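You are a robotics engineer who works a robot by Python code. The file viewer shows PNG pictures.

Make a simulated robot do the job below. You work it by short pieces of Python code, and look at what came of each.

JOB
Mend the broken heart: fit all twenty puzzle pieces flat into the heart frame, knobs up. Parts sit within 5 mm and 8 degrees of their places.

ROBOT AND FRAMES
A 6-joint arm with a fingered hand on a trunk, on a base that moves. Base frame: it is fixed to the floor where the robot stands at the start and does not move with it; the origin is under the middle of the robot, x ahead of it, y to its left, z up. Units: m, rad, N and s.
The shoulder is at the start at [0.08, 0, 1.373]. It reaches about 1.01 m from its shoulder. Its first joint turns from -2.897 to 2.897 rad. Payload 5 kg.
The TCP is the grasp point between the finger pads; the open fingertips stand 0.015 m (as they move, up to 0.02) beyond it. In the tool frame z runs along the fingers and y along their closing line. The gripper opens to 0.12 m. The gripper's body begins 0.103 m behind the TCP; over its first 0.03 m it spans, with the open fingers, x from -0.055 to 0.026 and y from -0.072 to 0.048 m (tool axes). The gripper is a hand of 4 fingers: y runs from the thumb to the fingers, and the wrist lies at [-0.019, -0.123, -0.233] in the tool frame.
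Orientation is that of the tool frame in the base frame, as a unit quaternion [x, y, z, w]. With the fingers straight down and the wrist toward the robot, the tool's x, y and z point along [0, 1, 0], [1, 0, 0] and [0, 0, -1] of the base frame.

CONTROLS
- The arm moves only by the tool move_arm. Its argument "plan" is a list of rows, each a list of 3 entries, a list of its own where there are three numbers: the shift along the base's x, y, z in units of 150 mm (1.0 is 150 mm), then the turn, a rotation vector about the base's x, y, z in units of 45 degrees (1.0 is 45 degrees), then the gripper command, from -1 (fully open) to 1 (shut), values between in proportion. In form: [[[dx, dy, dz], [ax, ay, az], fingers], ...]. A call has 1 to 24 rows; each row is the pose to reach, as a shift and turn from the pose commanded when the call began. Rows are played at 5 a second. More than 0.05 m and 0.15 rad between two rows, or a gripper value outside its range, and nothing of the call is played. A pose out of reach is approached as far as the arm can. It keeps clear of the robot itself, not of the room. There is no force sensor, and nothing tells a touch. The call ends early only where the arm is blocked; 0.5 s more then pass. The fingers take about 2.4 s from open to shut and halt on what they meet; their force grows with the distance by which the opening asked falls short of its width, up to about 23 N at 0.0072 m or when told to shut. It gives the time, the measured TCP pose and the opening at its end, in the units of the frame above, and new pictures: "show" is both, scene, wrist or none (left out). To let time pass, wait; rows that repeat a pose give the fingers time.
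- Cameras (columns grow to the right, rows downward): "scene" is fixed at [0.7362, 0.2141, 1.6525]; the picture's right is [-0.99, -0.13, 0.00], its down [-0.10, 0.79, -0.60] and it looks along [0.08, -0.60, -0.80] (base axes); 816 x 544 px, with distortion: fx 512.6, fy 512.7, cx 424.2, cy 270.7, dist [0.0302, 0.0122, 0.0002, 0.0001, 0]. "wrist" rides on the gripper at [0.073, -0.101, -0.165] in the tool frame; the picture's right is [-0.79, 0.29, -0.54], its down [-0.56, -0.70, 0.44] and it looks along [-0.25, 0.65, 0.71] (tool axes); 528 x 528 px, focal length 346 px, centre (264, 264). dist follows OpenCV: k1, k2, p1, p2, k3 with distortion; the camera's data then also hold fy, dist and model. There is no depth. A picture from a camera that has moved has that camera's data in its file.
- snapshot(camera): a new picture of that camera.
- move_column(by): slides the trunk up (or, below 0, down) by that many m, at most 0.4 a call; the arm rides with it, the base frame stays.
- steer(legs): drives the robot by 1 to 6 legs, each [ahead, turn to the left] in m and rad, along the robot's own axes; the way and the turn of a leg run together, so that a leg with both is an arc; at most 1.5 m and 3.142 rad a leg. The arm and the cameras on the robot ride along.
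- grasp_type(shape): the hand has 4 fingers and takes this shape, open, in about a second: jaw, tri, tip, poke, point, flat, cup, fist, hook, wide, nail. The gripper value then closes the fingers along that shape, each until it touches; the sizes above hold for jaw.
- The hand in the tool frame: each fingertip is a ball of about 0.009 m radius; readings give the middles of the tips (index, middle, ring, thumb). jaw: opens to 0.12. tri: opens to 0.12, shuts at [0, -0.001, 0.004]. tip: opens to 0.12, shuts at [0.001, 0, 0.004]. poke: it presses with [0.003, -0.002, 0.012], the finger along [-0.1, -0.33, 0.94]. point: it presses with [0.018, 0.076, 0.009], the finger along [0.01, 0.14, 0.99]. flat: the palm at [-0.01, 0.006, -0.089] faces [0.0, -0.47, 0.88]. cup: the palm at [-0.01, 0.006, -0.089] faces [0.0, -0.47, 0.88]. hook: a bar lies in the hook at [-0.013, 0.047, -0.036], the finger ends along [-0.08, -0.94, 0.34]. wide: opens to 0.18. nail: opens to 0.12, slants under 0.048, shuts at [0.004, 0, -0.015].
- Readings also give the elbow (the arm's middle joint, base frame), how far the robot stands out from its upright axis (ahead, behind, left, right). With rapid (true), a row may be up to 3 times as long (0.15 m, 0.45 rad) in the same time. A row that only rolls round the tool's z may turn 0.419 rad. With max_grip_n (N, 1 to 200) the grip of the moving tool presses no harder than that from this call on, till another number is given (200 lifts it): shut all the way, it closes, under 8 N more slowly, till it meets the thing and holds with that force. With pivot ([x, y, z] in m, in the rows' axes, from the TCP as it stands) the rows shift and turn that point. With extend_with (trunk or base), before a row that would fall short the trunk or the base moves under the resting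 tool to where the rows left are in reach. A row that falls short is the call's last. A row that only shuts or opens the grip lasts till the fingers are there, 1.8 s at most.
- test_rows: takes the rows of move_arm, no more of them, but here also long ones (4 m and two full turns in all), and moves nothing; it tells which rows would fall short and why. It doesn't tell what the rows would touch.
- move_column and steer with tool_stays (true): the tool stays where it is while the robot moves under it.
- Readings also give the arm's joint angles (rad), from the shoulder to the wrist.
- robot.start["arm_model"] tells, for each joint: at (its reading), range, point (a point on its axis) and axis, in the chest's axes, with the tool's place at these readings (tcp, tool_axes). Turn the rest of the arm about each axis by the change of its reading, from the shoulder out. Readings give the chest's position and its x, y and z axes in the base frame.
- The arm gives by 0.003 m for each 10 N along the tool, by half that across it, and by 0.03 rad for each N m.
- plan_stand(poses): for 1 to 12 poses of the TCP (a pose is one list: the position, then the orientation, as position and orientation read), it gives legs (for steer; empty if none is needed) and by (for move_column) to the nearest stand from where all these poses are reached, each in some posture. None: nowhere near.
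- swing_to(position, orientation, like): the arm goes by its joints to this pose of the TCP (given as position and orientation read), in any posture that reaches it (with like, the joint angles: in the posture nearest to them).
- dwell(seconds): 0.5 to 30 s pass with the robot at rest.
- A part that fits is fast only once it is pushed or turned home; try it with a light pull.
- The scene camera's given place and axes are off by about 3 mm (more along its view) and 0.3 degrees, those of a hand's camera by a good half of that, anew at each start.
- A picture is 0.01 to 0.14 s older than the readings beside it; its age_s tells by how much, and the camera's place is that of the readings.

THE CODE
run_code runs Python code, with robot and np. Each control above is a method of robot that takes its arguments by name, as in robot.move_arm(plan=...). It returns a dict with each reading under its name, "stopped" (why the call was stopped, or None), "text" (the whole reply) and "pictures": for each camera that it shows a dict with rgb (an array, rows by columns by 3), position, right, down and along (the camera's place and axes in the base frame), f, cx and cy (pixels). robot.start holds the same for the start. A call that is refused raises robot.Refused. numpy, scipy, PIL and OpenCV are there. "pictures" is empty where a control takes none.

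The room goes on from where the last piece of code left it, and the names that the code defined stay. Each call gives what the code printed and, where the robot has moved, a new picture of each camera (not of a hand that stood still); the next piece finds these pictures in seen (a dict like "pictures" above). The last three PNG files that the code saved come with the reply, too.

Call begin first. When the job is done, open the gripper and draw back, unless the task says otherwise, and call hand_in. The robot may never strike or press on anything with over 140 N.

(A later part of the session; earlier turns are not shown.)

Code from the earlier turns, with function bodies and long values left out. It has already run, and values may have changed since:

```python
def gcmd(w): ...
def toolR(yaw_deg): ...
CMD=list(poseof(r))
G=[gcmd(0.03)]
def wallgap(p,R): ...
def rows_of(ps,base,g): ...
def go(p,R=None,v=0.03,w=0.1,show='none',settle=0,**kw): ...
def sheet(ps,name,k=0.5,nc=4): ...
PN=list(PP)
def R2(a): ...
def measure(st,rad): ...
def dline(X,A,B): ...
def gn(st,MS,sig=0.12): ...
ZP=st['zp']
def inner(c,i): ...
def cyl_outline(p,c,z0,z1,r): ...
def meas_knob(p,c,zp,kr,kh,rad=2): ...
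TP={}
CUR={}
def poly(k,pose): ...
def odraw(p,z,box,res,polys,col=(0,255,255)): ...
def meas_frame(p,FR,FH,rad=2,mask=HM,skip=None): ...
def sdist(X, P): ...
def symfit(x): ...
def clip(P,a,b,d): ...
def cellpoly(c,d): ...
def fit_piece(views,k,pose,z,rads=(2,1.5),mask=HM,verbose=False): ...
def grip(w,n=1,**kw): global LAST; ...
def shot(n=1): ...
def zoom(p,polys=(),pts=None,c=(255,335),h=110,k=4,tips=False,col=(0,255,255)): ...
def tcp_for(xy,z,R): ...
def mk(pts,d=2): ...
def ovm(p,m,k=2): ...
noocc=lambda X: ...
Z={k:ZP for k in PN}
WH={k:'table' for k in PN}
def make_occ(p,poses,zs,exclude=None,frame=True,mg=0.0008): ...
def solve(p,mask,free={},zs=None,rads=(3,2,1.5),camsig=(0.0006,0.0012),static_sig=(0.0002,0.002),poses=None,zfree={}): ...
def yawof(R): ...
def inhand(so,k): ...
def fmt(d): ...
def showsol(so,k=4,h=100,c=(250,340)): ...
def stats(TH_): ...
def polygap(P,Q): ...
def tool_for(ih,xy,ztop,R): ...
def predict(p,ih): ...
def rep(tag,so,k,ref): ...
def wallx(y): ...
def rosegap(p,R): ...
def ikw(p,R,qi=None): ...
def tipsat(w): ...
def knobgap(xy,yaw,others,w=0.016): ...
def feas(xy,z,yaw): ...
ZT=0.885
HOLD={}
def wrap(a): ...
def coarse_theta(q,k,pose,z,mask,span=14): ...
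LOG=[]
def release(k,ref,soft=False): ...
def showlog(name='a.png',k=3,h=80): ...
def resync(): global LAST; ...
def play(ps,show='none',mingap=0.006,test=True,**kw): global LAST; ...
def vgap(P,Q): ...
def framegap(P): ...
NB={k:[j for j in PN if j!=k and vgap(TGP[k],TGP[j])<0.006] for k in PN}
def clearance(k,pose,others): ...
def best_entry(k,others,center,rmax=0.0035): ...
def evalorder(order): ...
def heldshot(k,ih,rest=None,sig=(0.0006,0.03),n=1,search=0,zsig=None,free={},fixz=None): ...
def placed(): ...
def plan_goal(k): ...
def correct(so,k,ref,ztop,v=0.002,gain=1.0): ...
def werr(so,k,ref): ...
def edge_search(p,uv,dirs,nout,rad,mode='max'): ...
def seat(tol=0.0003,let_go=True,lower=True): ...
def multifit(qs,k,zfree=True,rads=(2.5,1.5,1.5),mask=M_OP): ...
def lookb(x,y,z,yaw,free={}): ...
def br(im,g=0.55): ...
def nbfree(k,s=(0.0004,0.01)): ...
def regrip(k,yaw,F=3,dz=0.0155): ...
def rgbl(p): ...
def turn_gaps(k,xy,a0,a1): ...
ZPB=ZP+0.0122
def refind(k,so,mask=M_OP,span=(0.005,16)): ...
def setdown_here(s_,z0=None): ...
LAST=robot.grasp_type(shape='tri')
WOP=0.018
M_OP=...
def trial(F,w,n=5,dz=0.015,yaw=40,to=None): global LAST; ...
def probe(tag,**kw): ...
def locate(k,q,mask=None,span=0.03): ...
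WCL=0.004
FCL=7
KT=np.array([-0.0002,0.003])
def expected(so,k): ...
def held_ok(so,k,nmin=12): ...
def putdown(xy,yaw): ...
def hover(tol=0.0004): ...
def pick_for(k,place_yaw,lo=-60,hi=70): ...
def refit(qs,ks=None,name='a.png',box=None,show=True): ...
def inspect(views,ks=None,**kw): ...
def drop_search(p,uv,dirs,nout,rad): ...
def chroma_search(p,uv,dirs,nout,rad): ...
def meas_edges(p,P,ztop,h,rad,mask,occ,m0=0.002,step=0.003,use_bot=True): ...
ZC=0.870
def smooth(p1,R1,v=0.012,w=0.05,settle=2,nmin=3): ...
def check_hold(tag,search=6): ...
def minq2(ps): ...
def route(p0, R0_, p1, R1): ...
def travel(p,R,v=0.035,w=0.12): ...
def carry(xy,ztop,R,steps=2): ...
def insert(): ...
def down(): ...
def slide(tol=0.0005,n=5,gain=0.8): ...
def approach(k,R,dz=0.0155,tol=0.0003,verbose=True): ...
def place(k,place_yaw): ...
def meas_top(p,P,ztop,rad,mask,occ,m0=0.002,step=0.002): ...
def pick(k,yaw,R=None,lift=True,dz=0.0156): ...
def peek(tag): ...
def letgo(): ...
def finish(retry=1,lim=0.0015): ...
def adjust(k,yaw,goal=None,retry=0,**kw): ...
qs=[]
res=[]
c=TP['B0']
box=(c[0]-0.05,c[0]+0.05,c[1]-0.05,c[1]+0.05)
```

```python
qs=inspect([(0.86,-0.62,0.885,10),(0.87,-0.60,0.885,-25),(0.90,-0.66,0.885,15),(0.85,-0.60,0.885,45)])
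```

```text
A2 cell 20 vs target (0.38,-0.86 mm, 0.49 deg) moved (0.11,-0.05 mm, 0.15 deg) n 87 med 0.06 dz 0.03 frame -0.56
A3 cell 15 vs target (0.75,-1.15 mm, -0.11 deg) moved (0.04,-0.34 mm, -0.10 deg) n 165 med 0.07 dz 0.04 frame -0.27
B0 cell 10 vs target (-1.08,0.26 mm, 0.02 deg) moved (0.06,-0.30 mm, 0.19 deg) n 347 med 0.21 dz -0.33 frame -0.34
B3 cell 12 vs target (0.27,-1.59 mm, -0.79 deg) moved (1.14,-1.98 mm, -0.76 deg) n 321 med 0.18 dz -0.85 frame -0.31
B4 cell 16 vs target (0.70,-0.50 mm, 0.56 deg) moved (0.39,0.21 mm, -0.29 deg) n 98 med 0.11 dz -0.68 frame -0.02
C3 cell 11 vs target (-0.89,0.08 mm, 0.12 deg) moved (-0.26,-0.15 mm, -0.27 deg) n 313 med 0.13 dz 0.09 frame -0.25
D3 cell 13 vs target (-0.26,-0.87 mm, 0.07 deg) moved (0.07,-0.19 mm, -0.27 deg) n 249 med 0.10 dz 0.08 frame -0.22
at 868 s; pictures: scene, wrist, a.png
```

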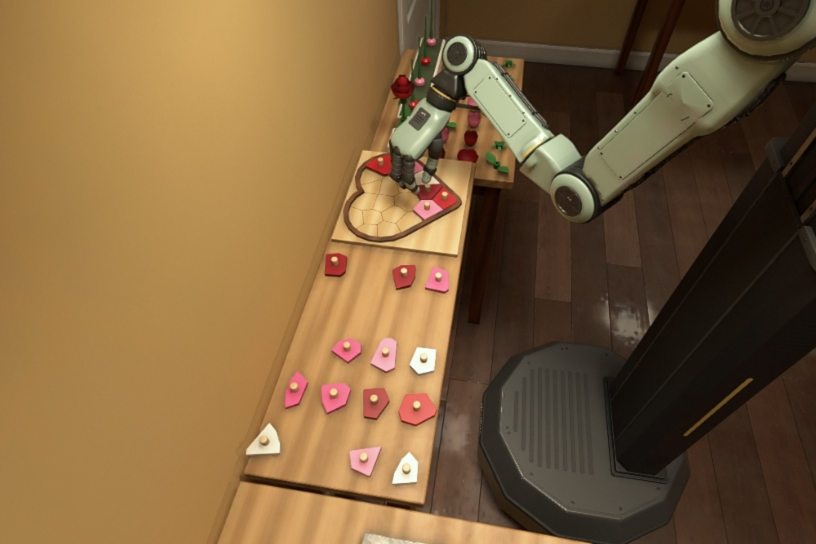

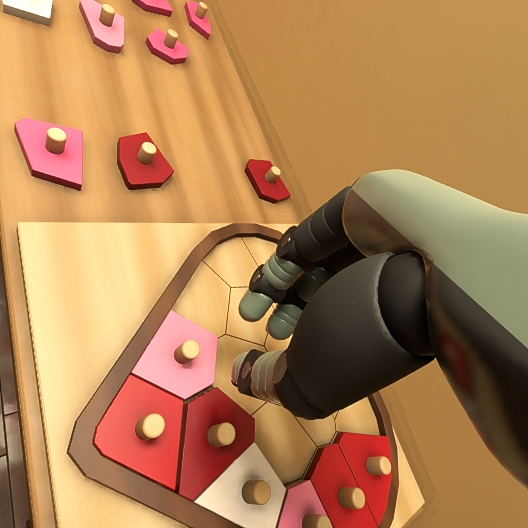

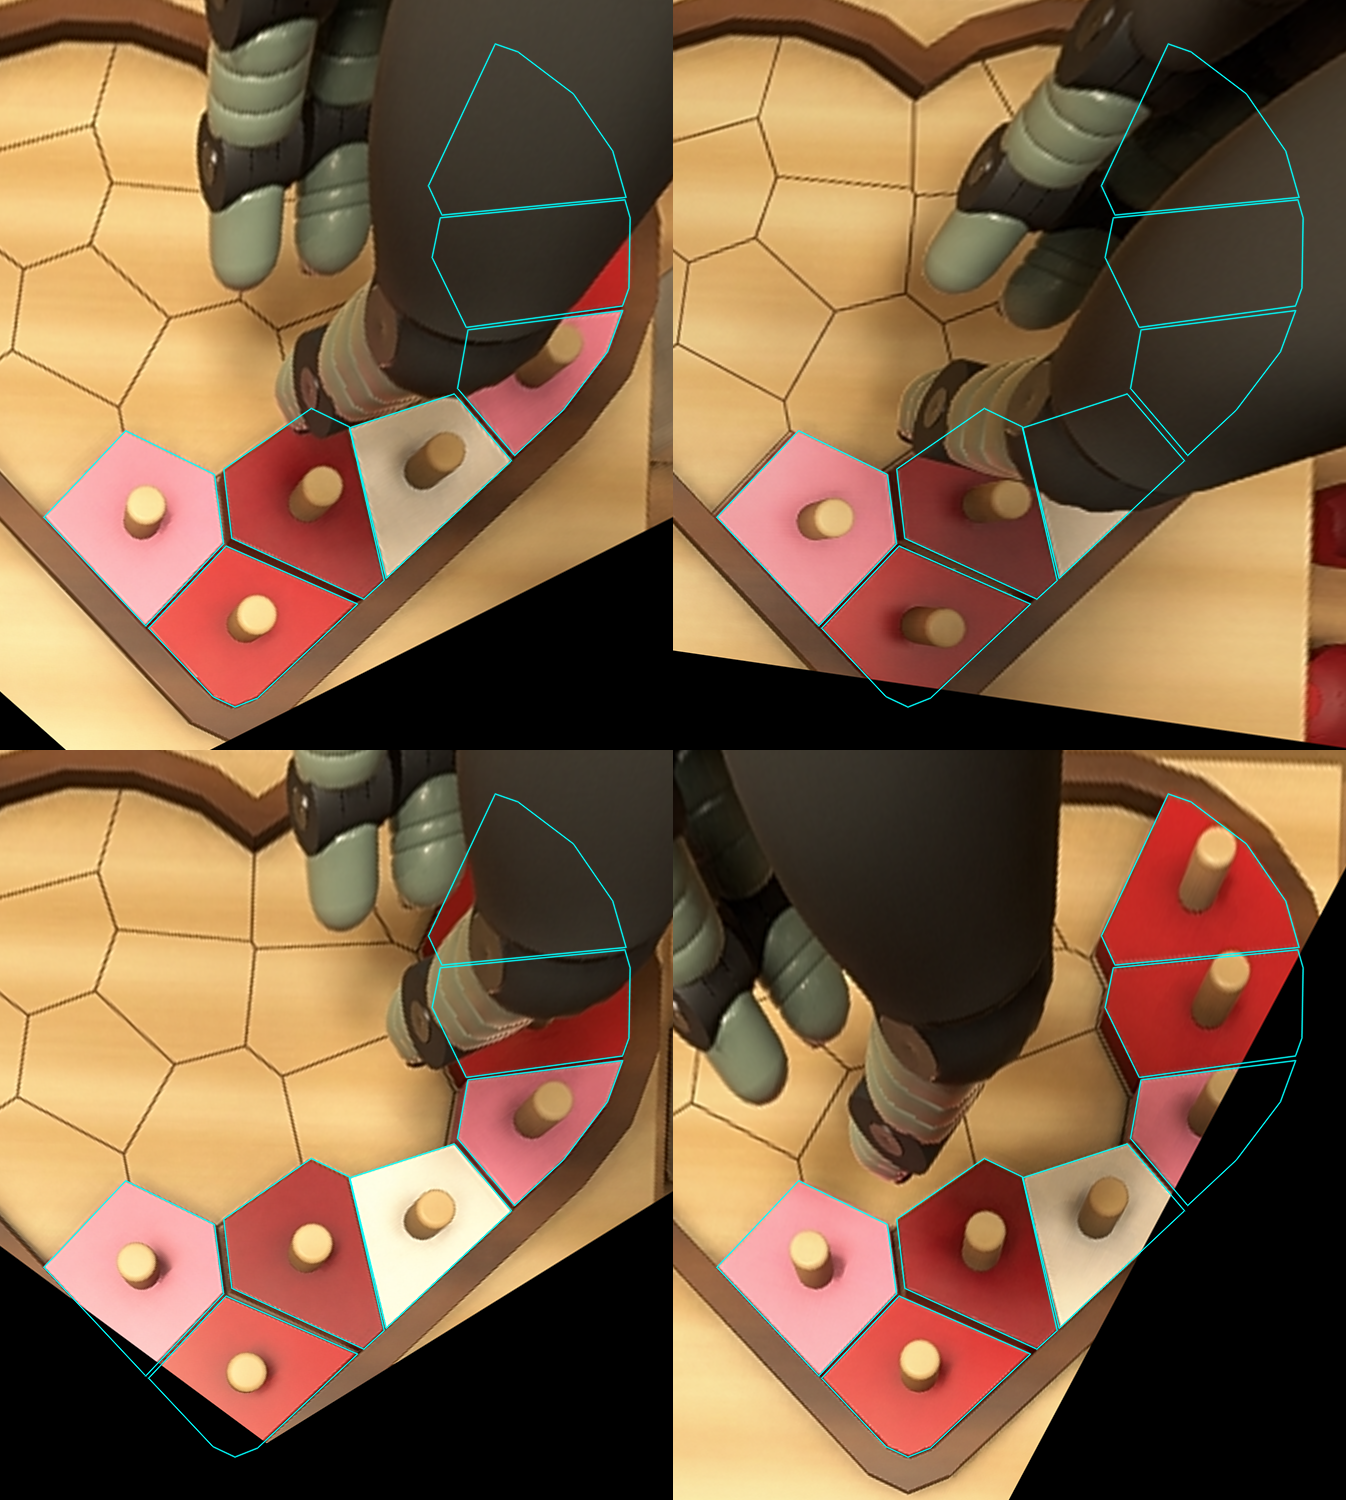

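```python
def reach(p,R):
    p=np.array(p,float); ps=[(np.r_[CMD[0][:2],ZT],CMD[1])]+list(route(np.r_[CMD[0][:2],ZT],CMD[1],np.r_[p[:2],ZT],R))+[(p,R)]
    return robot.test_rows(plan=rows_of(ps,CMD,G[0]))['text']
for k in ['D4','D2']:
  for yw in (-70,-60,-50,-40,-30,0,30,40,50,60):
    R=toolR(yw); p=np.r_[CUR[k][:2],ZP+0.0156]-R@np.r_[KT,0]
    try: print(k,yw,reach(p,R)[:150])
    except Exception as e: print(k,yw,'ERR',e)
```

```text
D4 -70 every row is in reach
fingertips at the last pose, as now bent (base frame): [[0.8, -0.413, 0.82], [0.779, -0.421, 0.82], [0.75, -0.403, 0.89], [0.777
D4 -60 every row is in reach
fingertips at the last pose, as now bent (base frame): [[0.801, -0.41, 0.82], [0.782, -0.421, 0.82], [0.75, -0.409, 0.89], [0.77
D4 -50 every row is in reach
fingertips at the last pose, as now bent (base frame): [[0.802, -0.407, 0.82], [0.785, -0.421, 0.82], [0.752, -0.415, 0.89], [0.
D4 -40 would fall short: row 4 (row 4: the arm would meet the robot's body; short by 0.055 m and 0.0 rad; the last pose is in reach with the trunk moved by -
D4 -30 would fall short: row 2, 3 (row 2: the arm would meet the robot's body; short by 0.043 m and 0.262 rad; the last pose is in reach with the trunk moved
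D4 0 would fall short: row 2, 3 (row 2: the arm would meet the robot's body; short by 0.022 m and 0.087 rad; the last pose is in reach with the trunk moved
D4 30 every row is in reach
fingertips at the last pose, as now bent (base frame): [[0.792, -0.386, 0.82], [0.803, -0.405, 0.82], [0.791, -0.437, 0.89], [0.
D4 40 every row is in reach
fingertips at the last pose, as now bent (base frame): [[0.789, -0.385, 0.82], [0.803, -0.402, 0.82], [0.796, -0.435, 0.89], [0.
D4 50 every row is in reach
fingertips at the last pose, as now bent (base frame): [[0.785, -0.384, 0.82], [0.802, -0.398, 0.82], [0.802, -0.433, 0.89], [0.
D4 60 every row is in reach
fingertips at the last pose, as now bent (base frame): [[0.782, -0.384, 0.82], [0.801, -0.395, 0.82], [0.807, -0.429, 0.89], [0.
D2 -70 would fall short: row 2, 3 (row 2: joint 5 at its end (1 is at the shoulder); short by 0.035 m and 0.175 rad; the last pose is in reach with the trunk
D2 -60 would fall short: row 2 (row 2: joint 5 at its end (1 is at the shoulder); short by 0.013 m and 0.052 rad; another posture of the arm reaches the last
D2 -50 every row is in reach
fingertips at the last pose, as now bent (base frame): [[0.809, -0.223, 0.82], [0.792, -0.237, 0.82], [0.759, -0.231, 0.89], [0.
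D2 -40 every row is in reach
fingertips at the last pose, as now bent (base frame): [[0.81, -0.22, 0.82], [0.795, -0.237, 0.82], [0.761, -0.237, 0.89], [0.77
D2 -30 every row is in reach
fingertips at the last pose, as now bent (base frame): [[0.81, -0.217, 0.82], [0.798, -0.236, 0.82], [0.765, -0.241, 0.89], [0.7
D2 0 every row is in reach
fingertips at the last pose, as now bent (base frame): [[0.806, -0.208, 0.82], [0.806, -0.23, 0.82], [0.779, -0.252, 0.89], [0.7
D2 30 every row is in reach
fingertips at the last pose, as now bent (base frame): [[0.798, -0.202, 0.82], [0.809, -0.221, 0.82], [0.797, -0.253, 0.89], [0.
D2 40 every row is in reach
fingertips at the last pose, as now bent (base frame): [[0.795, -0.201, 0.82], [0.809, -0.218, 0.82], [0.803, -0.251, 0.89], [0.
D2 50 every row is in reach
fingertips at the last pose, as now bent (base frame): [[0.792, -0.2, 0.82], [0.809, -0.215, 0.82], [0.809, -0.249, 0.89], [0.77
D2 60 every row is in reach
fingertips at the last pose, as now bent (base frame): [[0.789, -0.2, 0.82], [0.808, -0.211, 0.82], [0.814, -0.245, 0.89], [0.78
at 868 s; pictures: scene, wrist
```

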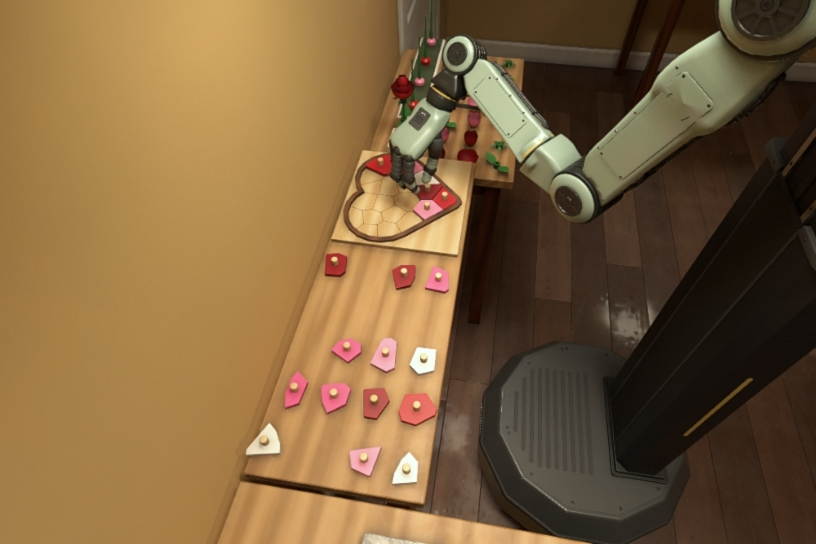

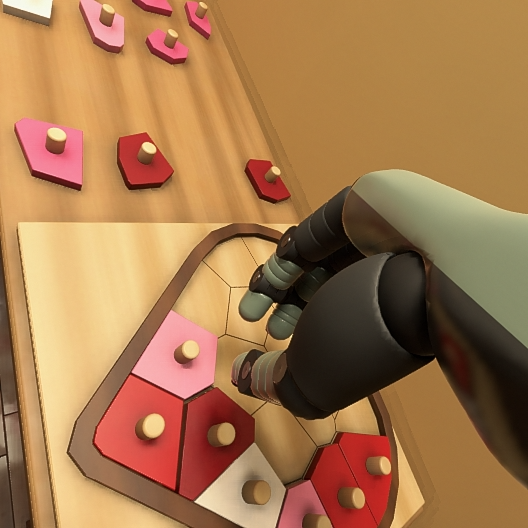

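```python
R=toolR(-60); p=np.r_[CUR['D4'][:2],ZP+0.0156]; print(minq2([(p,R)]),minq2([(p+[0,0,0.06],R)]))
print({k:np.round(CUR[k][:2],3) for k in PN if WH[k]=='table'})
pick('D4',-60); showlog()
```

```text
-0.23274486536316297 -0.19287425898374438
{'A0': array([ 1.028, -0.038]), 'A1': array([ 1.006, -0.134]), 'A4': array([ 1.001, -0.416]), 'B1': array([ 0.934, -0.131]), 'B2': array([ 0.933, -0.223]), 'C0': array([ 0.862, -0.032]), 'C1': array([ 0.864, -0.129]), 'C2': array([ 0.86 , -0.221]), 'C4': array([ 0.854, -0.405]), 'D0': array([ 0.792, -0.024]), 'D1': array([ 0.79 , -0.127]), 'D2': array([ 0.79 , -0.219]), 'D4': array([ 0.783, -0.403])}
D4 closed vs ref (-0.56,0.05 mm, 3.43 deg) sd (0.15,0.11 mm, 0.24 deg) z 0.00 ih [-0.22  2.64 16.1 ] -80.61 off [-0.55 -0.71  1.31] (45, 0.07055551037016619)
D4 lifted vs ref (-0.68,0.14 mm, 3.96 deg) sd (0.15,0.11 mm, 0.25 deg) z 5.14 ih [-0.38  2.54 16.12] -80.1 off [-0.48 -0.63  1.47] (45, 0.0657111816083361)
at 879 s; pictures: scene, wrist, a.png
```

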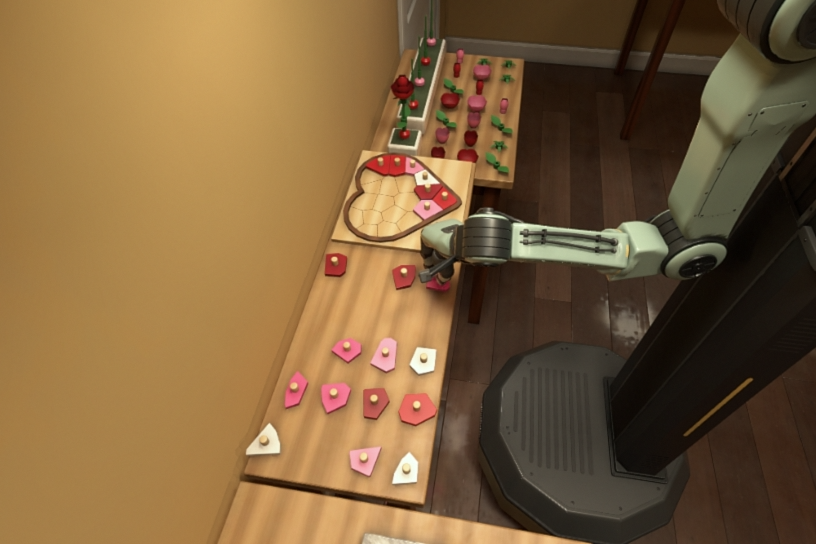

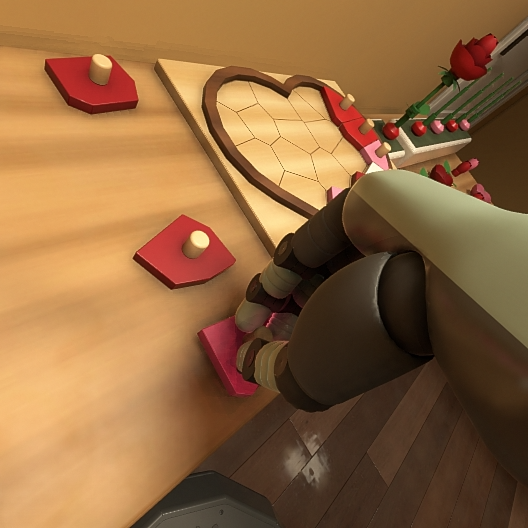

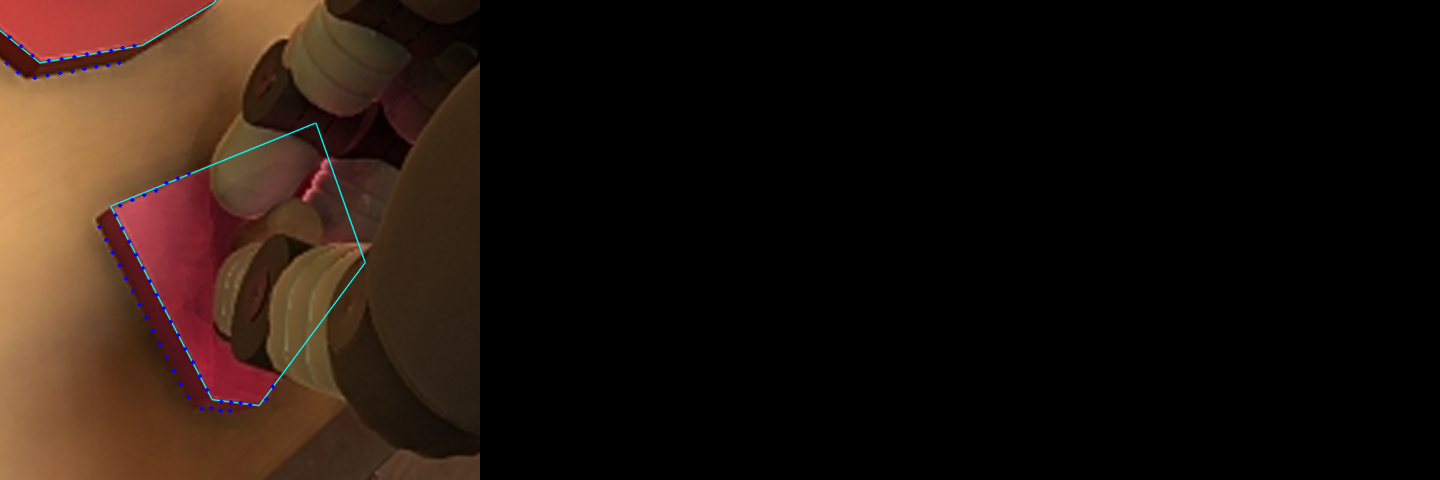

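```python
putdown((0.90,-0.318),45); showlog(); print(np.degrees(CUR['D4'][2]))
```

```text
lift z 26 ih [-0.51  2.42] -81.9 45 w 0.0068 [ 10.2  10.2 -11.7]
   lift z 47 ih [-0.63  2.6 ] -81.01 45 w 0.0068 [ 10.2  10.2 -11.7]
   over z 19 ih [-0.39  1.95] -79.61 45 w 0.0059 [  9.1   7.8 -13. ]
D4 over vs ref (-0.67,-0.74 mm, -0.07 deg) sd (0.11,0.15 mm, 0.25 deg) z 19.35 ih [-0.39  1.95 16.13] -79.61 off [-0.1  -1.54  1.27] (45, 0.04707447886114803)
D4 down vs ref (-0.47,-0.99 mm, -0.81 deg) sd (0.11,0.13 mm, 0.23 deg) z -0.00 ih [-0.62  2.02 15.78] -80.36 off [-0.1  -1.69  1.31] (45, 0.04777551417998885)
D4 let go vs ref (-0.37,-0.81 mm, -0.58 deg) sd (0.11,0.12 mm, 0.22 deg) z -0.00 ih [-0.97  1.75 45.19] -80.14 off [-0.21 -1.13  0.72] (47, 0.05701979907448123)
   shift in tool axes [0.06 0.19] 0.23
-35.67922898238179
at 900 s; pictures: scene, wrist, a.png
```

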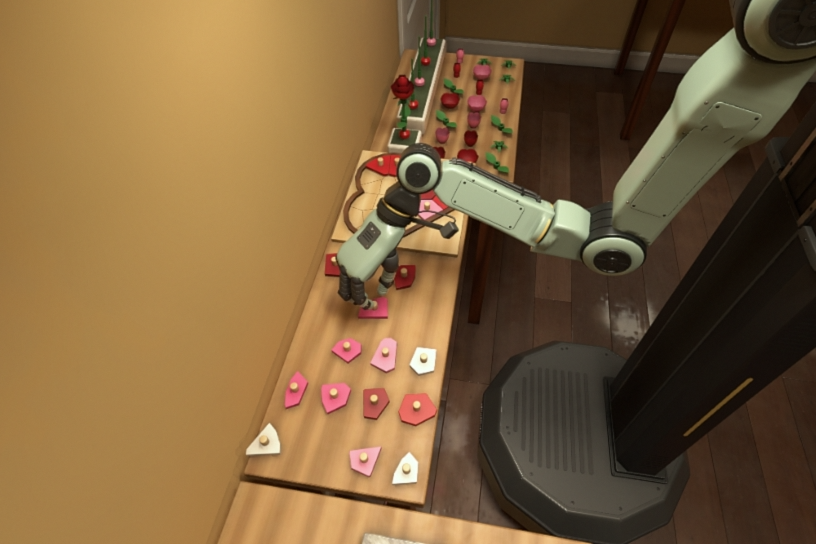

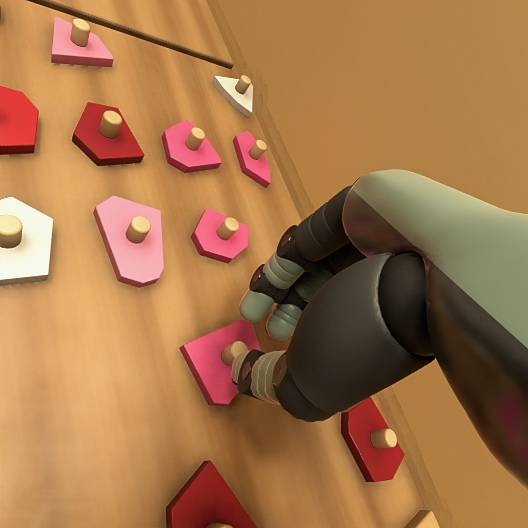

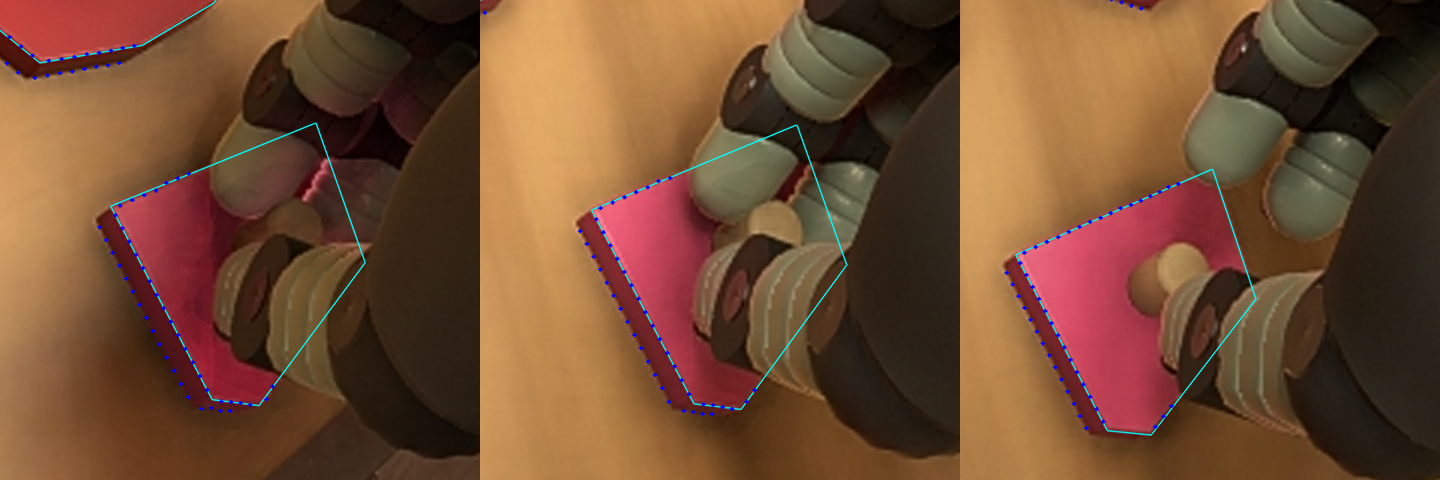

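```python
k='D4'
for yw in range(0,70,10): print(yw, round(knobgap(TP[k][:2],yw,[CUR[j][:2] for j in placed() if j!=k],WOP)*1e3,1),end='; ')
print()
pick_for('D4',35,-68,72); hover(); showlog(k=4,h=100)
```

```text
0 24.6; 10 20.6; 20 17.0; 30 14.2; 40 12.5; 50 12.2; 60 13.3; 
D4 pick yaw -1
D4 closed vs ref (0.72,0.33 mm, -0.40 deg) sd (0.12,0.11 mm, 0.16 deg) z -0.00 ih [-0.33  3.55 15.25] -35.8 off [-0.78 -0.5   0.9 ] (60, 0.10425540639332756)
D4 lifted vs ref (0.15,0.31 mm, -2.22 deg) sd (0.12,0.11 mm, 0.16 deg) z 4.90 ih [-0.31  3.04 15.18] -37.61 off [-0.85 -0.54  0.73] (63, 0.09850900160547713)
D4 cell 8 goal bias [-0.37  0.04] gaps: frame 0.32 [1.52] entry [ 3.3 -1.2] clearance 2.91
place yaw 37.6 knob gap 12.6 wall gap 124.7
   lift z 26 ih [-0.28  2.96] -37.58 63 w 0.0064 [ 10.6  10.7 -11.3]
   lift z 48 ih [-0.55  3.09] -35.95 60 w 0.0064 [ 10.6  10.7 -11.3]
   over z 39 ih [-0.    3.31] -37.35 36 w 0.0067 [ 10.6  10.7 -10.6]
over vs ref (-0.42,-0.01 mm, -0.08 deg) sd (0.12,0.11 mm, 0.18 deg) z 38.98 ih [-0.    3.31 15.18] -37.35 off [-0.29 -1.69  0.68] (36, 0.04474437011668816)
hover vs ref (-0.17,-0.13 mm, -0.21 deg) sd (0.11,0.10 mm, 0.18 deg) z 23.18 ih [-0.04  3.37 15.15] -37.46 off [-0.54 -1.81  1.14] (37, 0.026822021546399344)
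at 921 s; pictures: scene, wrist
```

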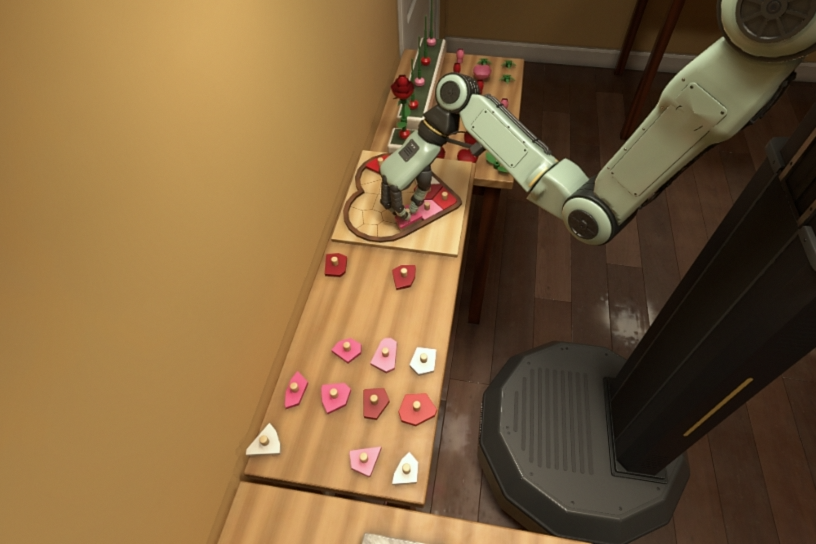

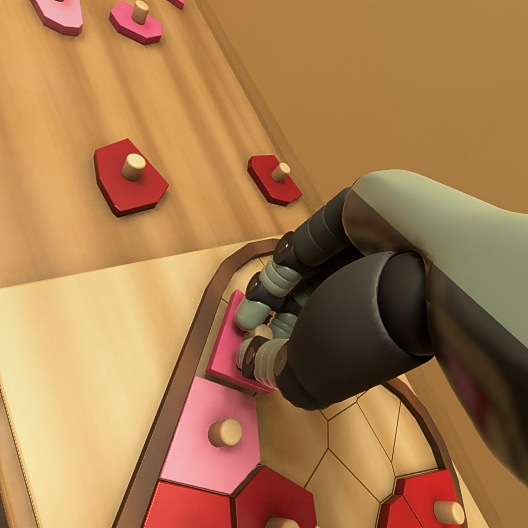

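```python
sheet([showsol(LOG[-1],4,100,(245,340))],'b.png',1,1)
```

```text
at 921 s; pictures: b.png
```

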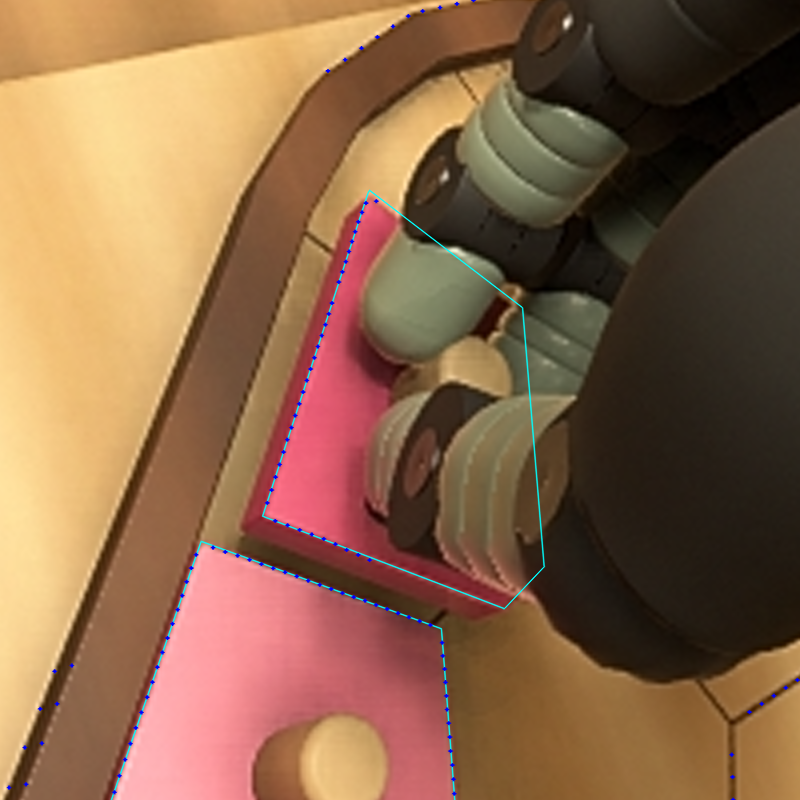

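```python
insert(); slide(); finish(); showlog()
```

```text
in vs ref (0.10,0.34 mm, 0.80 deg) sd (0.10,0.09 mm, 0.17 deg) z 15.04 ih [-0.22  3.41 15.15] -36.4 off [-0.41 -1.22  0.98] (37, 0.027925692506506825)
down vs ref (0.48,0.19 mm, 0.42 deg) sd (0.10,0.09 mm, 0.17 deg) z 12.20 ih [-0.4   3.72 15.63] -36.79 off [-0.39 -1.41  1.66] (37, 0.031661957908815305)
slide vs ref (0.18,0.56 mm, -0.60 deg) sd (0.10,0.08 mm, 0.17 deg) z 12.20 ih [-0.4   3.86 15.52] -37.8 off [-0.5  -0.9   1.37] (36, 0.028914343466791143)
slide vs ref (0.22,0.54 mm, -0.61 deg) sd (0.10,0.08 mm, 0.17 deg) z 12.20 ih [-0.37  3.85 15.54] -37.81 off [-0.31 -0.47  1.39] (37, 0.019892449907802506)
slide vs ref (0.40,-0.06 mm, 0.46 deg) sd (0.10,0.09 mm, 0.17 deg) z 12.20 ih [-0.41  3.86 15.62] -37.6 off [ 0.01 -0.62  1.47] (37, 0.028336386738089803)
let go vs ref (-0.53,-0.44 mm, 0.36 deg) sd (0.09,0.09 mm, 0.17 deg) z 12.20 ih [-0.33  3.74 55.19] -37.75 off [-0.86 -1.07  1.03] (65, 0.06463323710179103)
   vs target (-0.90,-0.40 mm, 0.36 deg) frame gap 0.09 {'B0': '(0.18,-0.04 mm, 0.13 deg)'}
at 931 s; pictures: scene, wrist, a.png
```

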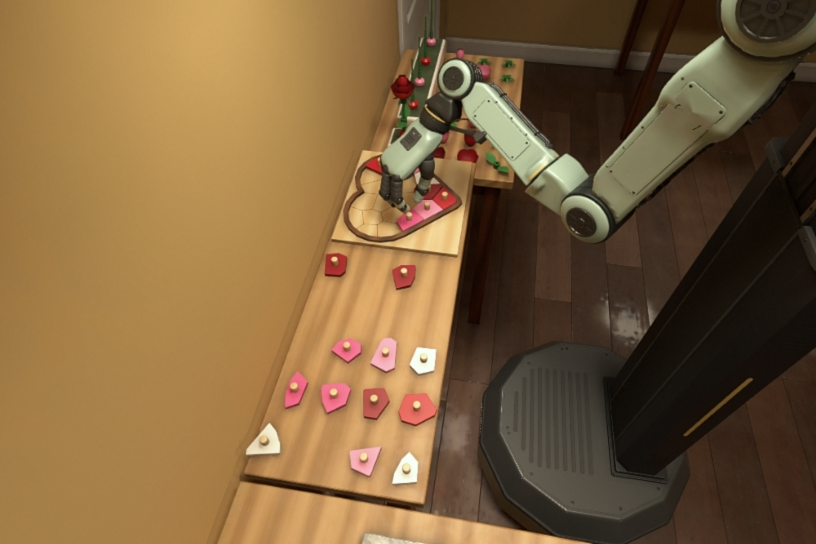

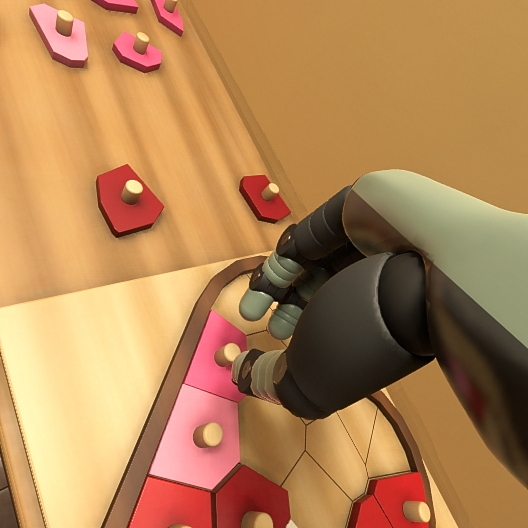

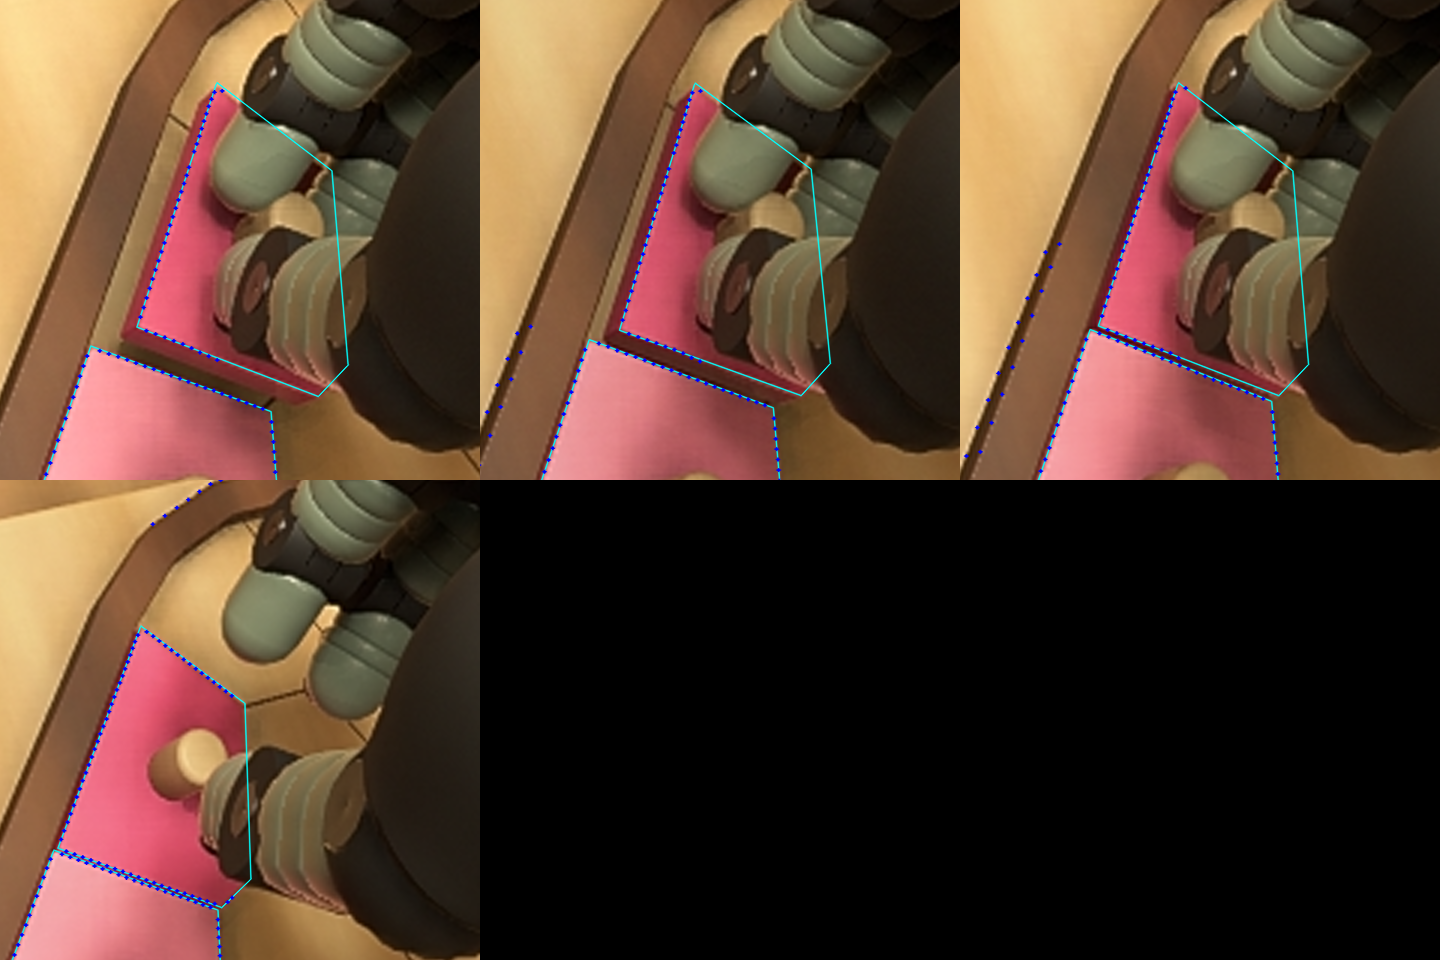

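```python
def yawtab(k,rng=range(-70,71,10)):
    print(k,'theta %.1f'%np.degrees(wrap(CUR[k][2])),'(place yaw: knob gap, wall gap | pick yaw: wall gap, q2)')
    for yw in rng:
        py=yw+np.degrees(wrap(CUR[k][2])); R=toolR(yw); Rp=toolR(py)
        pp=np.r_[CUR[k][:2],ZP+0.0156]-Rp@np.r_[KT,0]
        try: q2=minq2([(pp,Rp)]) if abs(py)<80 else np.nan
        except Exception: q2=np.nan
        print('  %4d: %5.1f %6.1f | %5.0f: %6.1f %.2f'%(yw,knobgap(TP[k][:2],yw,[CUR[j][:2] for j in placed() if j!=k],WOP)*1e3,wallgap(np.r_[TP[k][:2],ZPB+0.0156]-R@np.r_[KT,0],R)*1e3,py,wallgap(pp,Rp)*1e3,q2))
def showhover(): sheet([showsol(HOLD['so'],4,90,(245,340))],'b.png',1,1)
yawtab('B1',range(20,71,10))
pick_for('B1',42,-68,72); hover(); showhover()
```

```text
B1 theta -88.3 (place yaw: knob gap, wall gap | pick yaw: wall gap, q2)
    20:  13.6   84.9 |   -68:   79.7 0.48
    30:  12.0   87.1 |   -58:   91.8 0.41
    40:  11.9   86.2 |   -48:   87.4 0.35
    50:  13.1   86.0 |   -38:   84.1 0.30
    60:  15.6   87.0 |   -28:   82.1 0.25
    70:  18.9   87.5 |   -18:   77.9 0.21
B1 pick yaw -46
B1 closed vs ref (2.05,0.16 mm, -0.76 deg) sd (0.15,0.15 mm, 0.39 deg) z 0.00 ih [ 0.86  4.05 15.65] -42.65 off [-0.4  -0.88  0.2 ] (23, 0.04734532296431053)
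B1 lifted vs ref (2.46,-0.45 mm, -1.87 deg) sd (0.14,0.14 mm, 0.38 deg) z 5.17 ih [ 1.19  3.98 15.6 ] -43.75 off [-0.18 -1.77  0.32] (25, 0.04544897121493141)
B1 cell 6 goal bias [-0.28  0.16] gaps: frame 0.31 [1.98] entry [ 2.7 -2.2] clearance 2.59
place yaw 43.7 knob gap 12.0 wall gap 83.2
   lift z 26 ih [0.32 3.49] -42.62 23 w 0.0085 [ 12.5  11.5 -10.7]
   lift z 47 ih [-0.18  3.52] -41.85 22 w 0.0086 [ 12.5  11.5 -10.7]
   over z 39 ih [-0.24  3.47] -51.07 4 w 0.0014 [ 12.1  10.6 -11.6]
Traceback (most recent call last):
  File "code65", line 36, in hover
    so=carry(entry[:2],ZPB+0.011,R); rep('over',so,k,entry); LOG[:]=[]
  File "code73", line 35, in carry
    return check_hold('over',10)
  File "code71", line 20, in check_hold
    held_ok(so,k); HOLD['ih']=ih; HOLD['so']=so; return so
    ~~~~~~~^^^^^^
  File "code65", line 8, in held_ok
    LOG.append(so); showlog(); raise RuntimeError('held piece not seen well: %s %s %s %s'%(n,med,LAST['width'],so['ih']))
                               ^^^^^^^^^^^^^^^^^^^^^^^^^^^^^^^^^^^^^^^^^^^^^^^^^^^^^^^^^^^^^^^^^^^^^^^^^^^^^^^^^^^^^^^^^^
RuntimeError: held piece not seen well: 4 0.3235267505859736 0.0014 [-0.0002  0.0035  0.0155 -0.8914]
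at 953 s; pictures: scene, wrist, a.png
```

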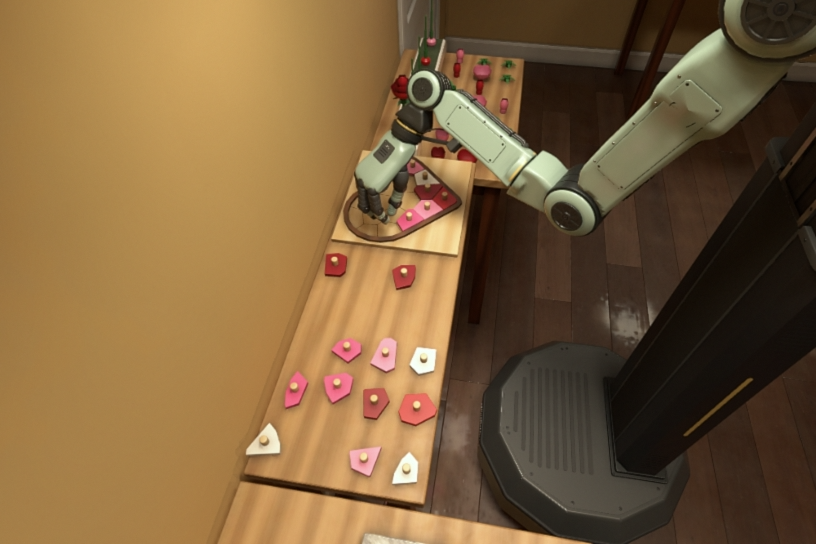

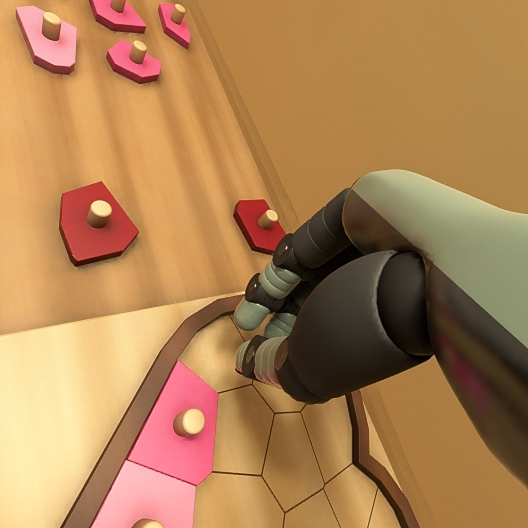

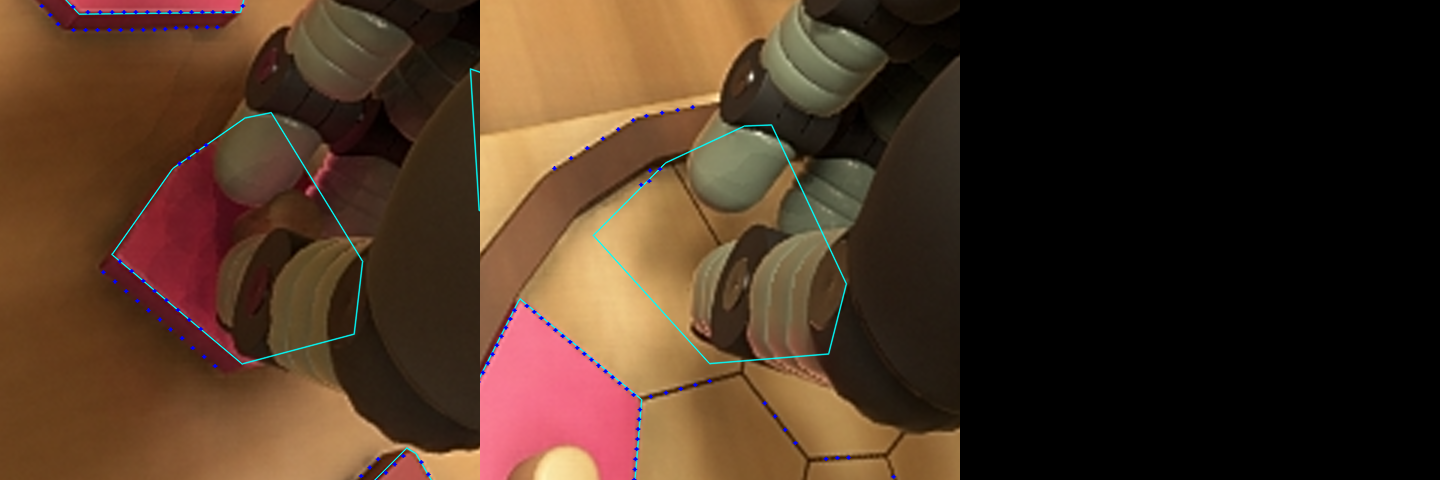

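```python
print(LAST['fingertips'])
HOLD.clear(); WH['B1']='table'; Z['B1']=ZP
grip(WOP,3)
travel([0.935,-0.16,0.885],toolR(15)); q=shot(2)
so=locate('B1',q); print(fmt(so['poses']['B1']-CUR['B1']),so['info']['B1'])
CUR['B1']=so['poses']['B1']
so=solve(q,M_OP,{j:(0.002,0.05) for j in ['B1','B2','A1','C1']})
for j in so['ks']: print(j,fmt(so['poses'][j]-CUR[j]),so['info'].get(j))
sheet([showsol(so,2,200,(200,300))],'b.png',1,1)
```

```text
[[0.012, 0.0121, 0.005], [-0.0112, 0.0106, 0.005], [-0.0329, -0.0096, -0.0668], [0.0007, -0.0116, 0.0044]]
(-1.60,-18.88 mm, 5.62 deg) (80, 0.0682990132667284)
A0 (-0.02,0.10 mm, -0.03 deg) (72, 0.19775978794236027)
A1 (-0.12,0.33 mm, 0.04 deg) (37, 0.09141744700878361)
B1 (0.00,0.01 mm, -0.00 deg) (80, 0.0693453506102833)
B2 (-0.03,-0.04 mm, 0.12 deg) (50, 0.08849117896240252)
C0 (0.09,-0.11 mm, -0.01 deg) (13, 0.031991608142781236)
C1 (0.13,0.03 mm, -0.07 deg) (45, 0.029259899600435933)
C2 (-0.00,0.06 mm, -0.01 deg) (27, 0.0662741526447335)
D0 (0.00,0.00 mm, 0.00 deg) None
D1 (-0.10,0.02 mm, 0.00 deg) (9, 0.012953382521018776)
D2 (0.00,0.00 mm, 0.00 deg) None
at 958 s; pictures: scene, wrist, b.png
```

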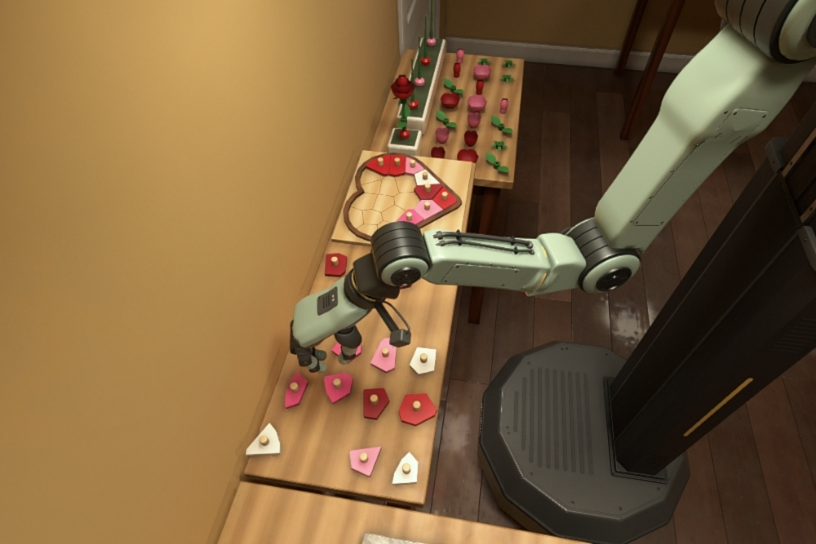

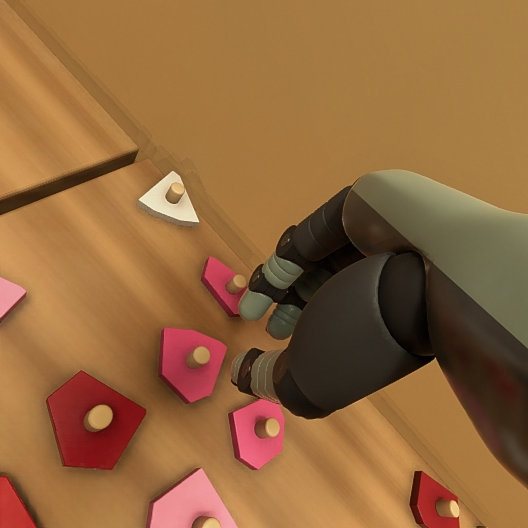

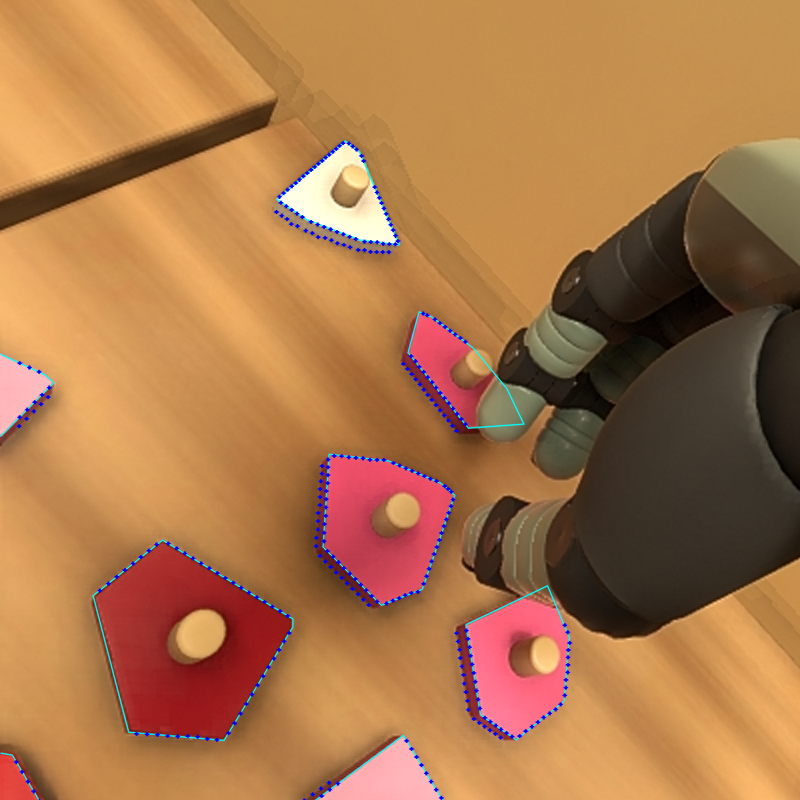

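```python
def sepf():
    t=np.array(LAST['fingertips']); return ((t[0,1]+t[1,1])/2-t[3,1])*1e3
def gripinfo(): return 'w %.1f sep %.1f tips %s'%(LAST['width']*1e3,sepf(),np.round(np.array(LAST['fingertips'])[[0,1,3]]*1e3,1).tolist())
def pick(k,yaw,R=None,lift=True,dz=0.016,tries=3):
    R=toolR(yaw) if R is None else R
    for t in range(tries):
        s0=approach(k,R,dz=dz,tol=0.0007,verbose=False); CUR[k]=s0['poses'][k]; ih=inhand(s0,k)
        grip(WCL,8,max_grip_n=FCL)
        s1=heldshot(k,ih,search=8,sig=(0.0015,0.03),fixz=Z[k],free=nbfree(k) if WH[k]=='board' else {}); rep(k+' closed',s1,k,CUR[k]); print('    before',np.round(ih[:3]*1e3,2),gripinfo())
        HOLD.clear(); HOLD.update(k=k,ih=s1['ih'],so=s1); LOG[:]=[s0,s1]; held_ok(s1,k)
        if not lift or (LAST['width']<0.0075 and sepf()<22.4): break
        if t==tries-1: raise RuntimeError('weak grip')
        print('    weak grip: again'); CUR[k]=s1['poses'][k]; release(k,CUR[k])
    if lift:
        go(CMD[0]+[0,0,0.005],v=0.0025,settle=2)
        s2=heldshot(k,s1['ih'],search=6,sig=(0.001,0.03)); rep(k+' lifted',s2,k,CUR[k]); print('    ',gripinfo()); held_ok(s2,k); HOLD['ih']=s2['ih']; HOLD['so']=s2; WH[k]='hand'; LOG.append(s2)
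print(np.degrees(CUR['B1'][2]))
pick_for('B1',48,-68,72); showlog()
```

```text
-82.63883428683936
B1 pick yaw -35
B1 closed vs ref (0.28,0.68 mm, 5.24 deg) sd (0.14,0.15 mm, 0.37 deg) z -0.00 ih [ 0.81  3.39 16.12] -42.29 off [-0.6  -0.57  0.9 ] (25, 0.04572923830895893)
    before [ 0.1   3.62 16.1 ] w 4.1 sep 23.4 tips [[12.0, 11.1, 4.3], [-11.3, 12.3, 5.1], [0.8, -11.7, 4.0]]
    weak grip: again
B1 let go vs ref (-0.55,-0.12 mm, -0.10 deg) sd (0.13,0.15 mm, 0.34 deg) z 0.00 ih [ 1.17  2.6  46.07] -42.41 off [-0.85 -1.35  0.85] (38, 0.07365037735160111)
   shift in tool axes [-0.41 -0.38] -0.1
B1 closed vs ref (0.52,-0.67 mm, -1.33 deg) sd (0.17,0.17 mm, 0.40 deg) z 0.00 ih [-0.32  3.84 16.19] -43.88 off [-0.81 -0.48  0.79] (22, 0.04123531331297814)
    before [-0.01  3.03 16.03] w 5.9 sep 21.9 tips [[10.4, 9.5, 5.2], [-11.7, 12.4, 3.4], [-0.3, -11.0, 3.3]]
B1 lifted vs ref (0.25,-0.67 mm, -0.71 deg) sd (0.17,0.17 mm, 0.39 deg) z 4.27 ih [-0.57  3.72 16.16] -43.26 off [-0.84 -0.35  0.03] (23, 0.07026800551474324)
     w 5.9 sep 21.9 tips [[10.4, 9.5, 5.2], [-11.7, 12.4, 3.4], [-0.3, -11.0, 3.3]]
at 977 s; pictures: scene, wrist, a.png
```

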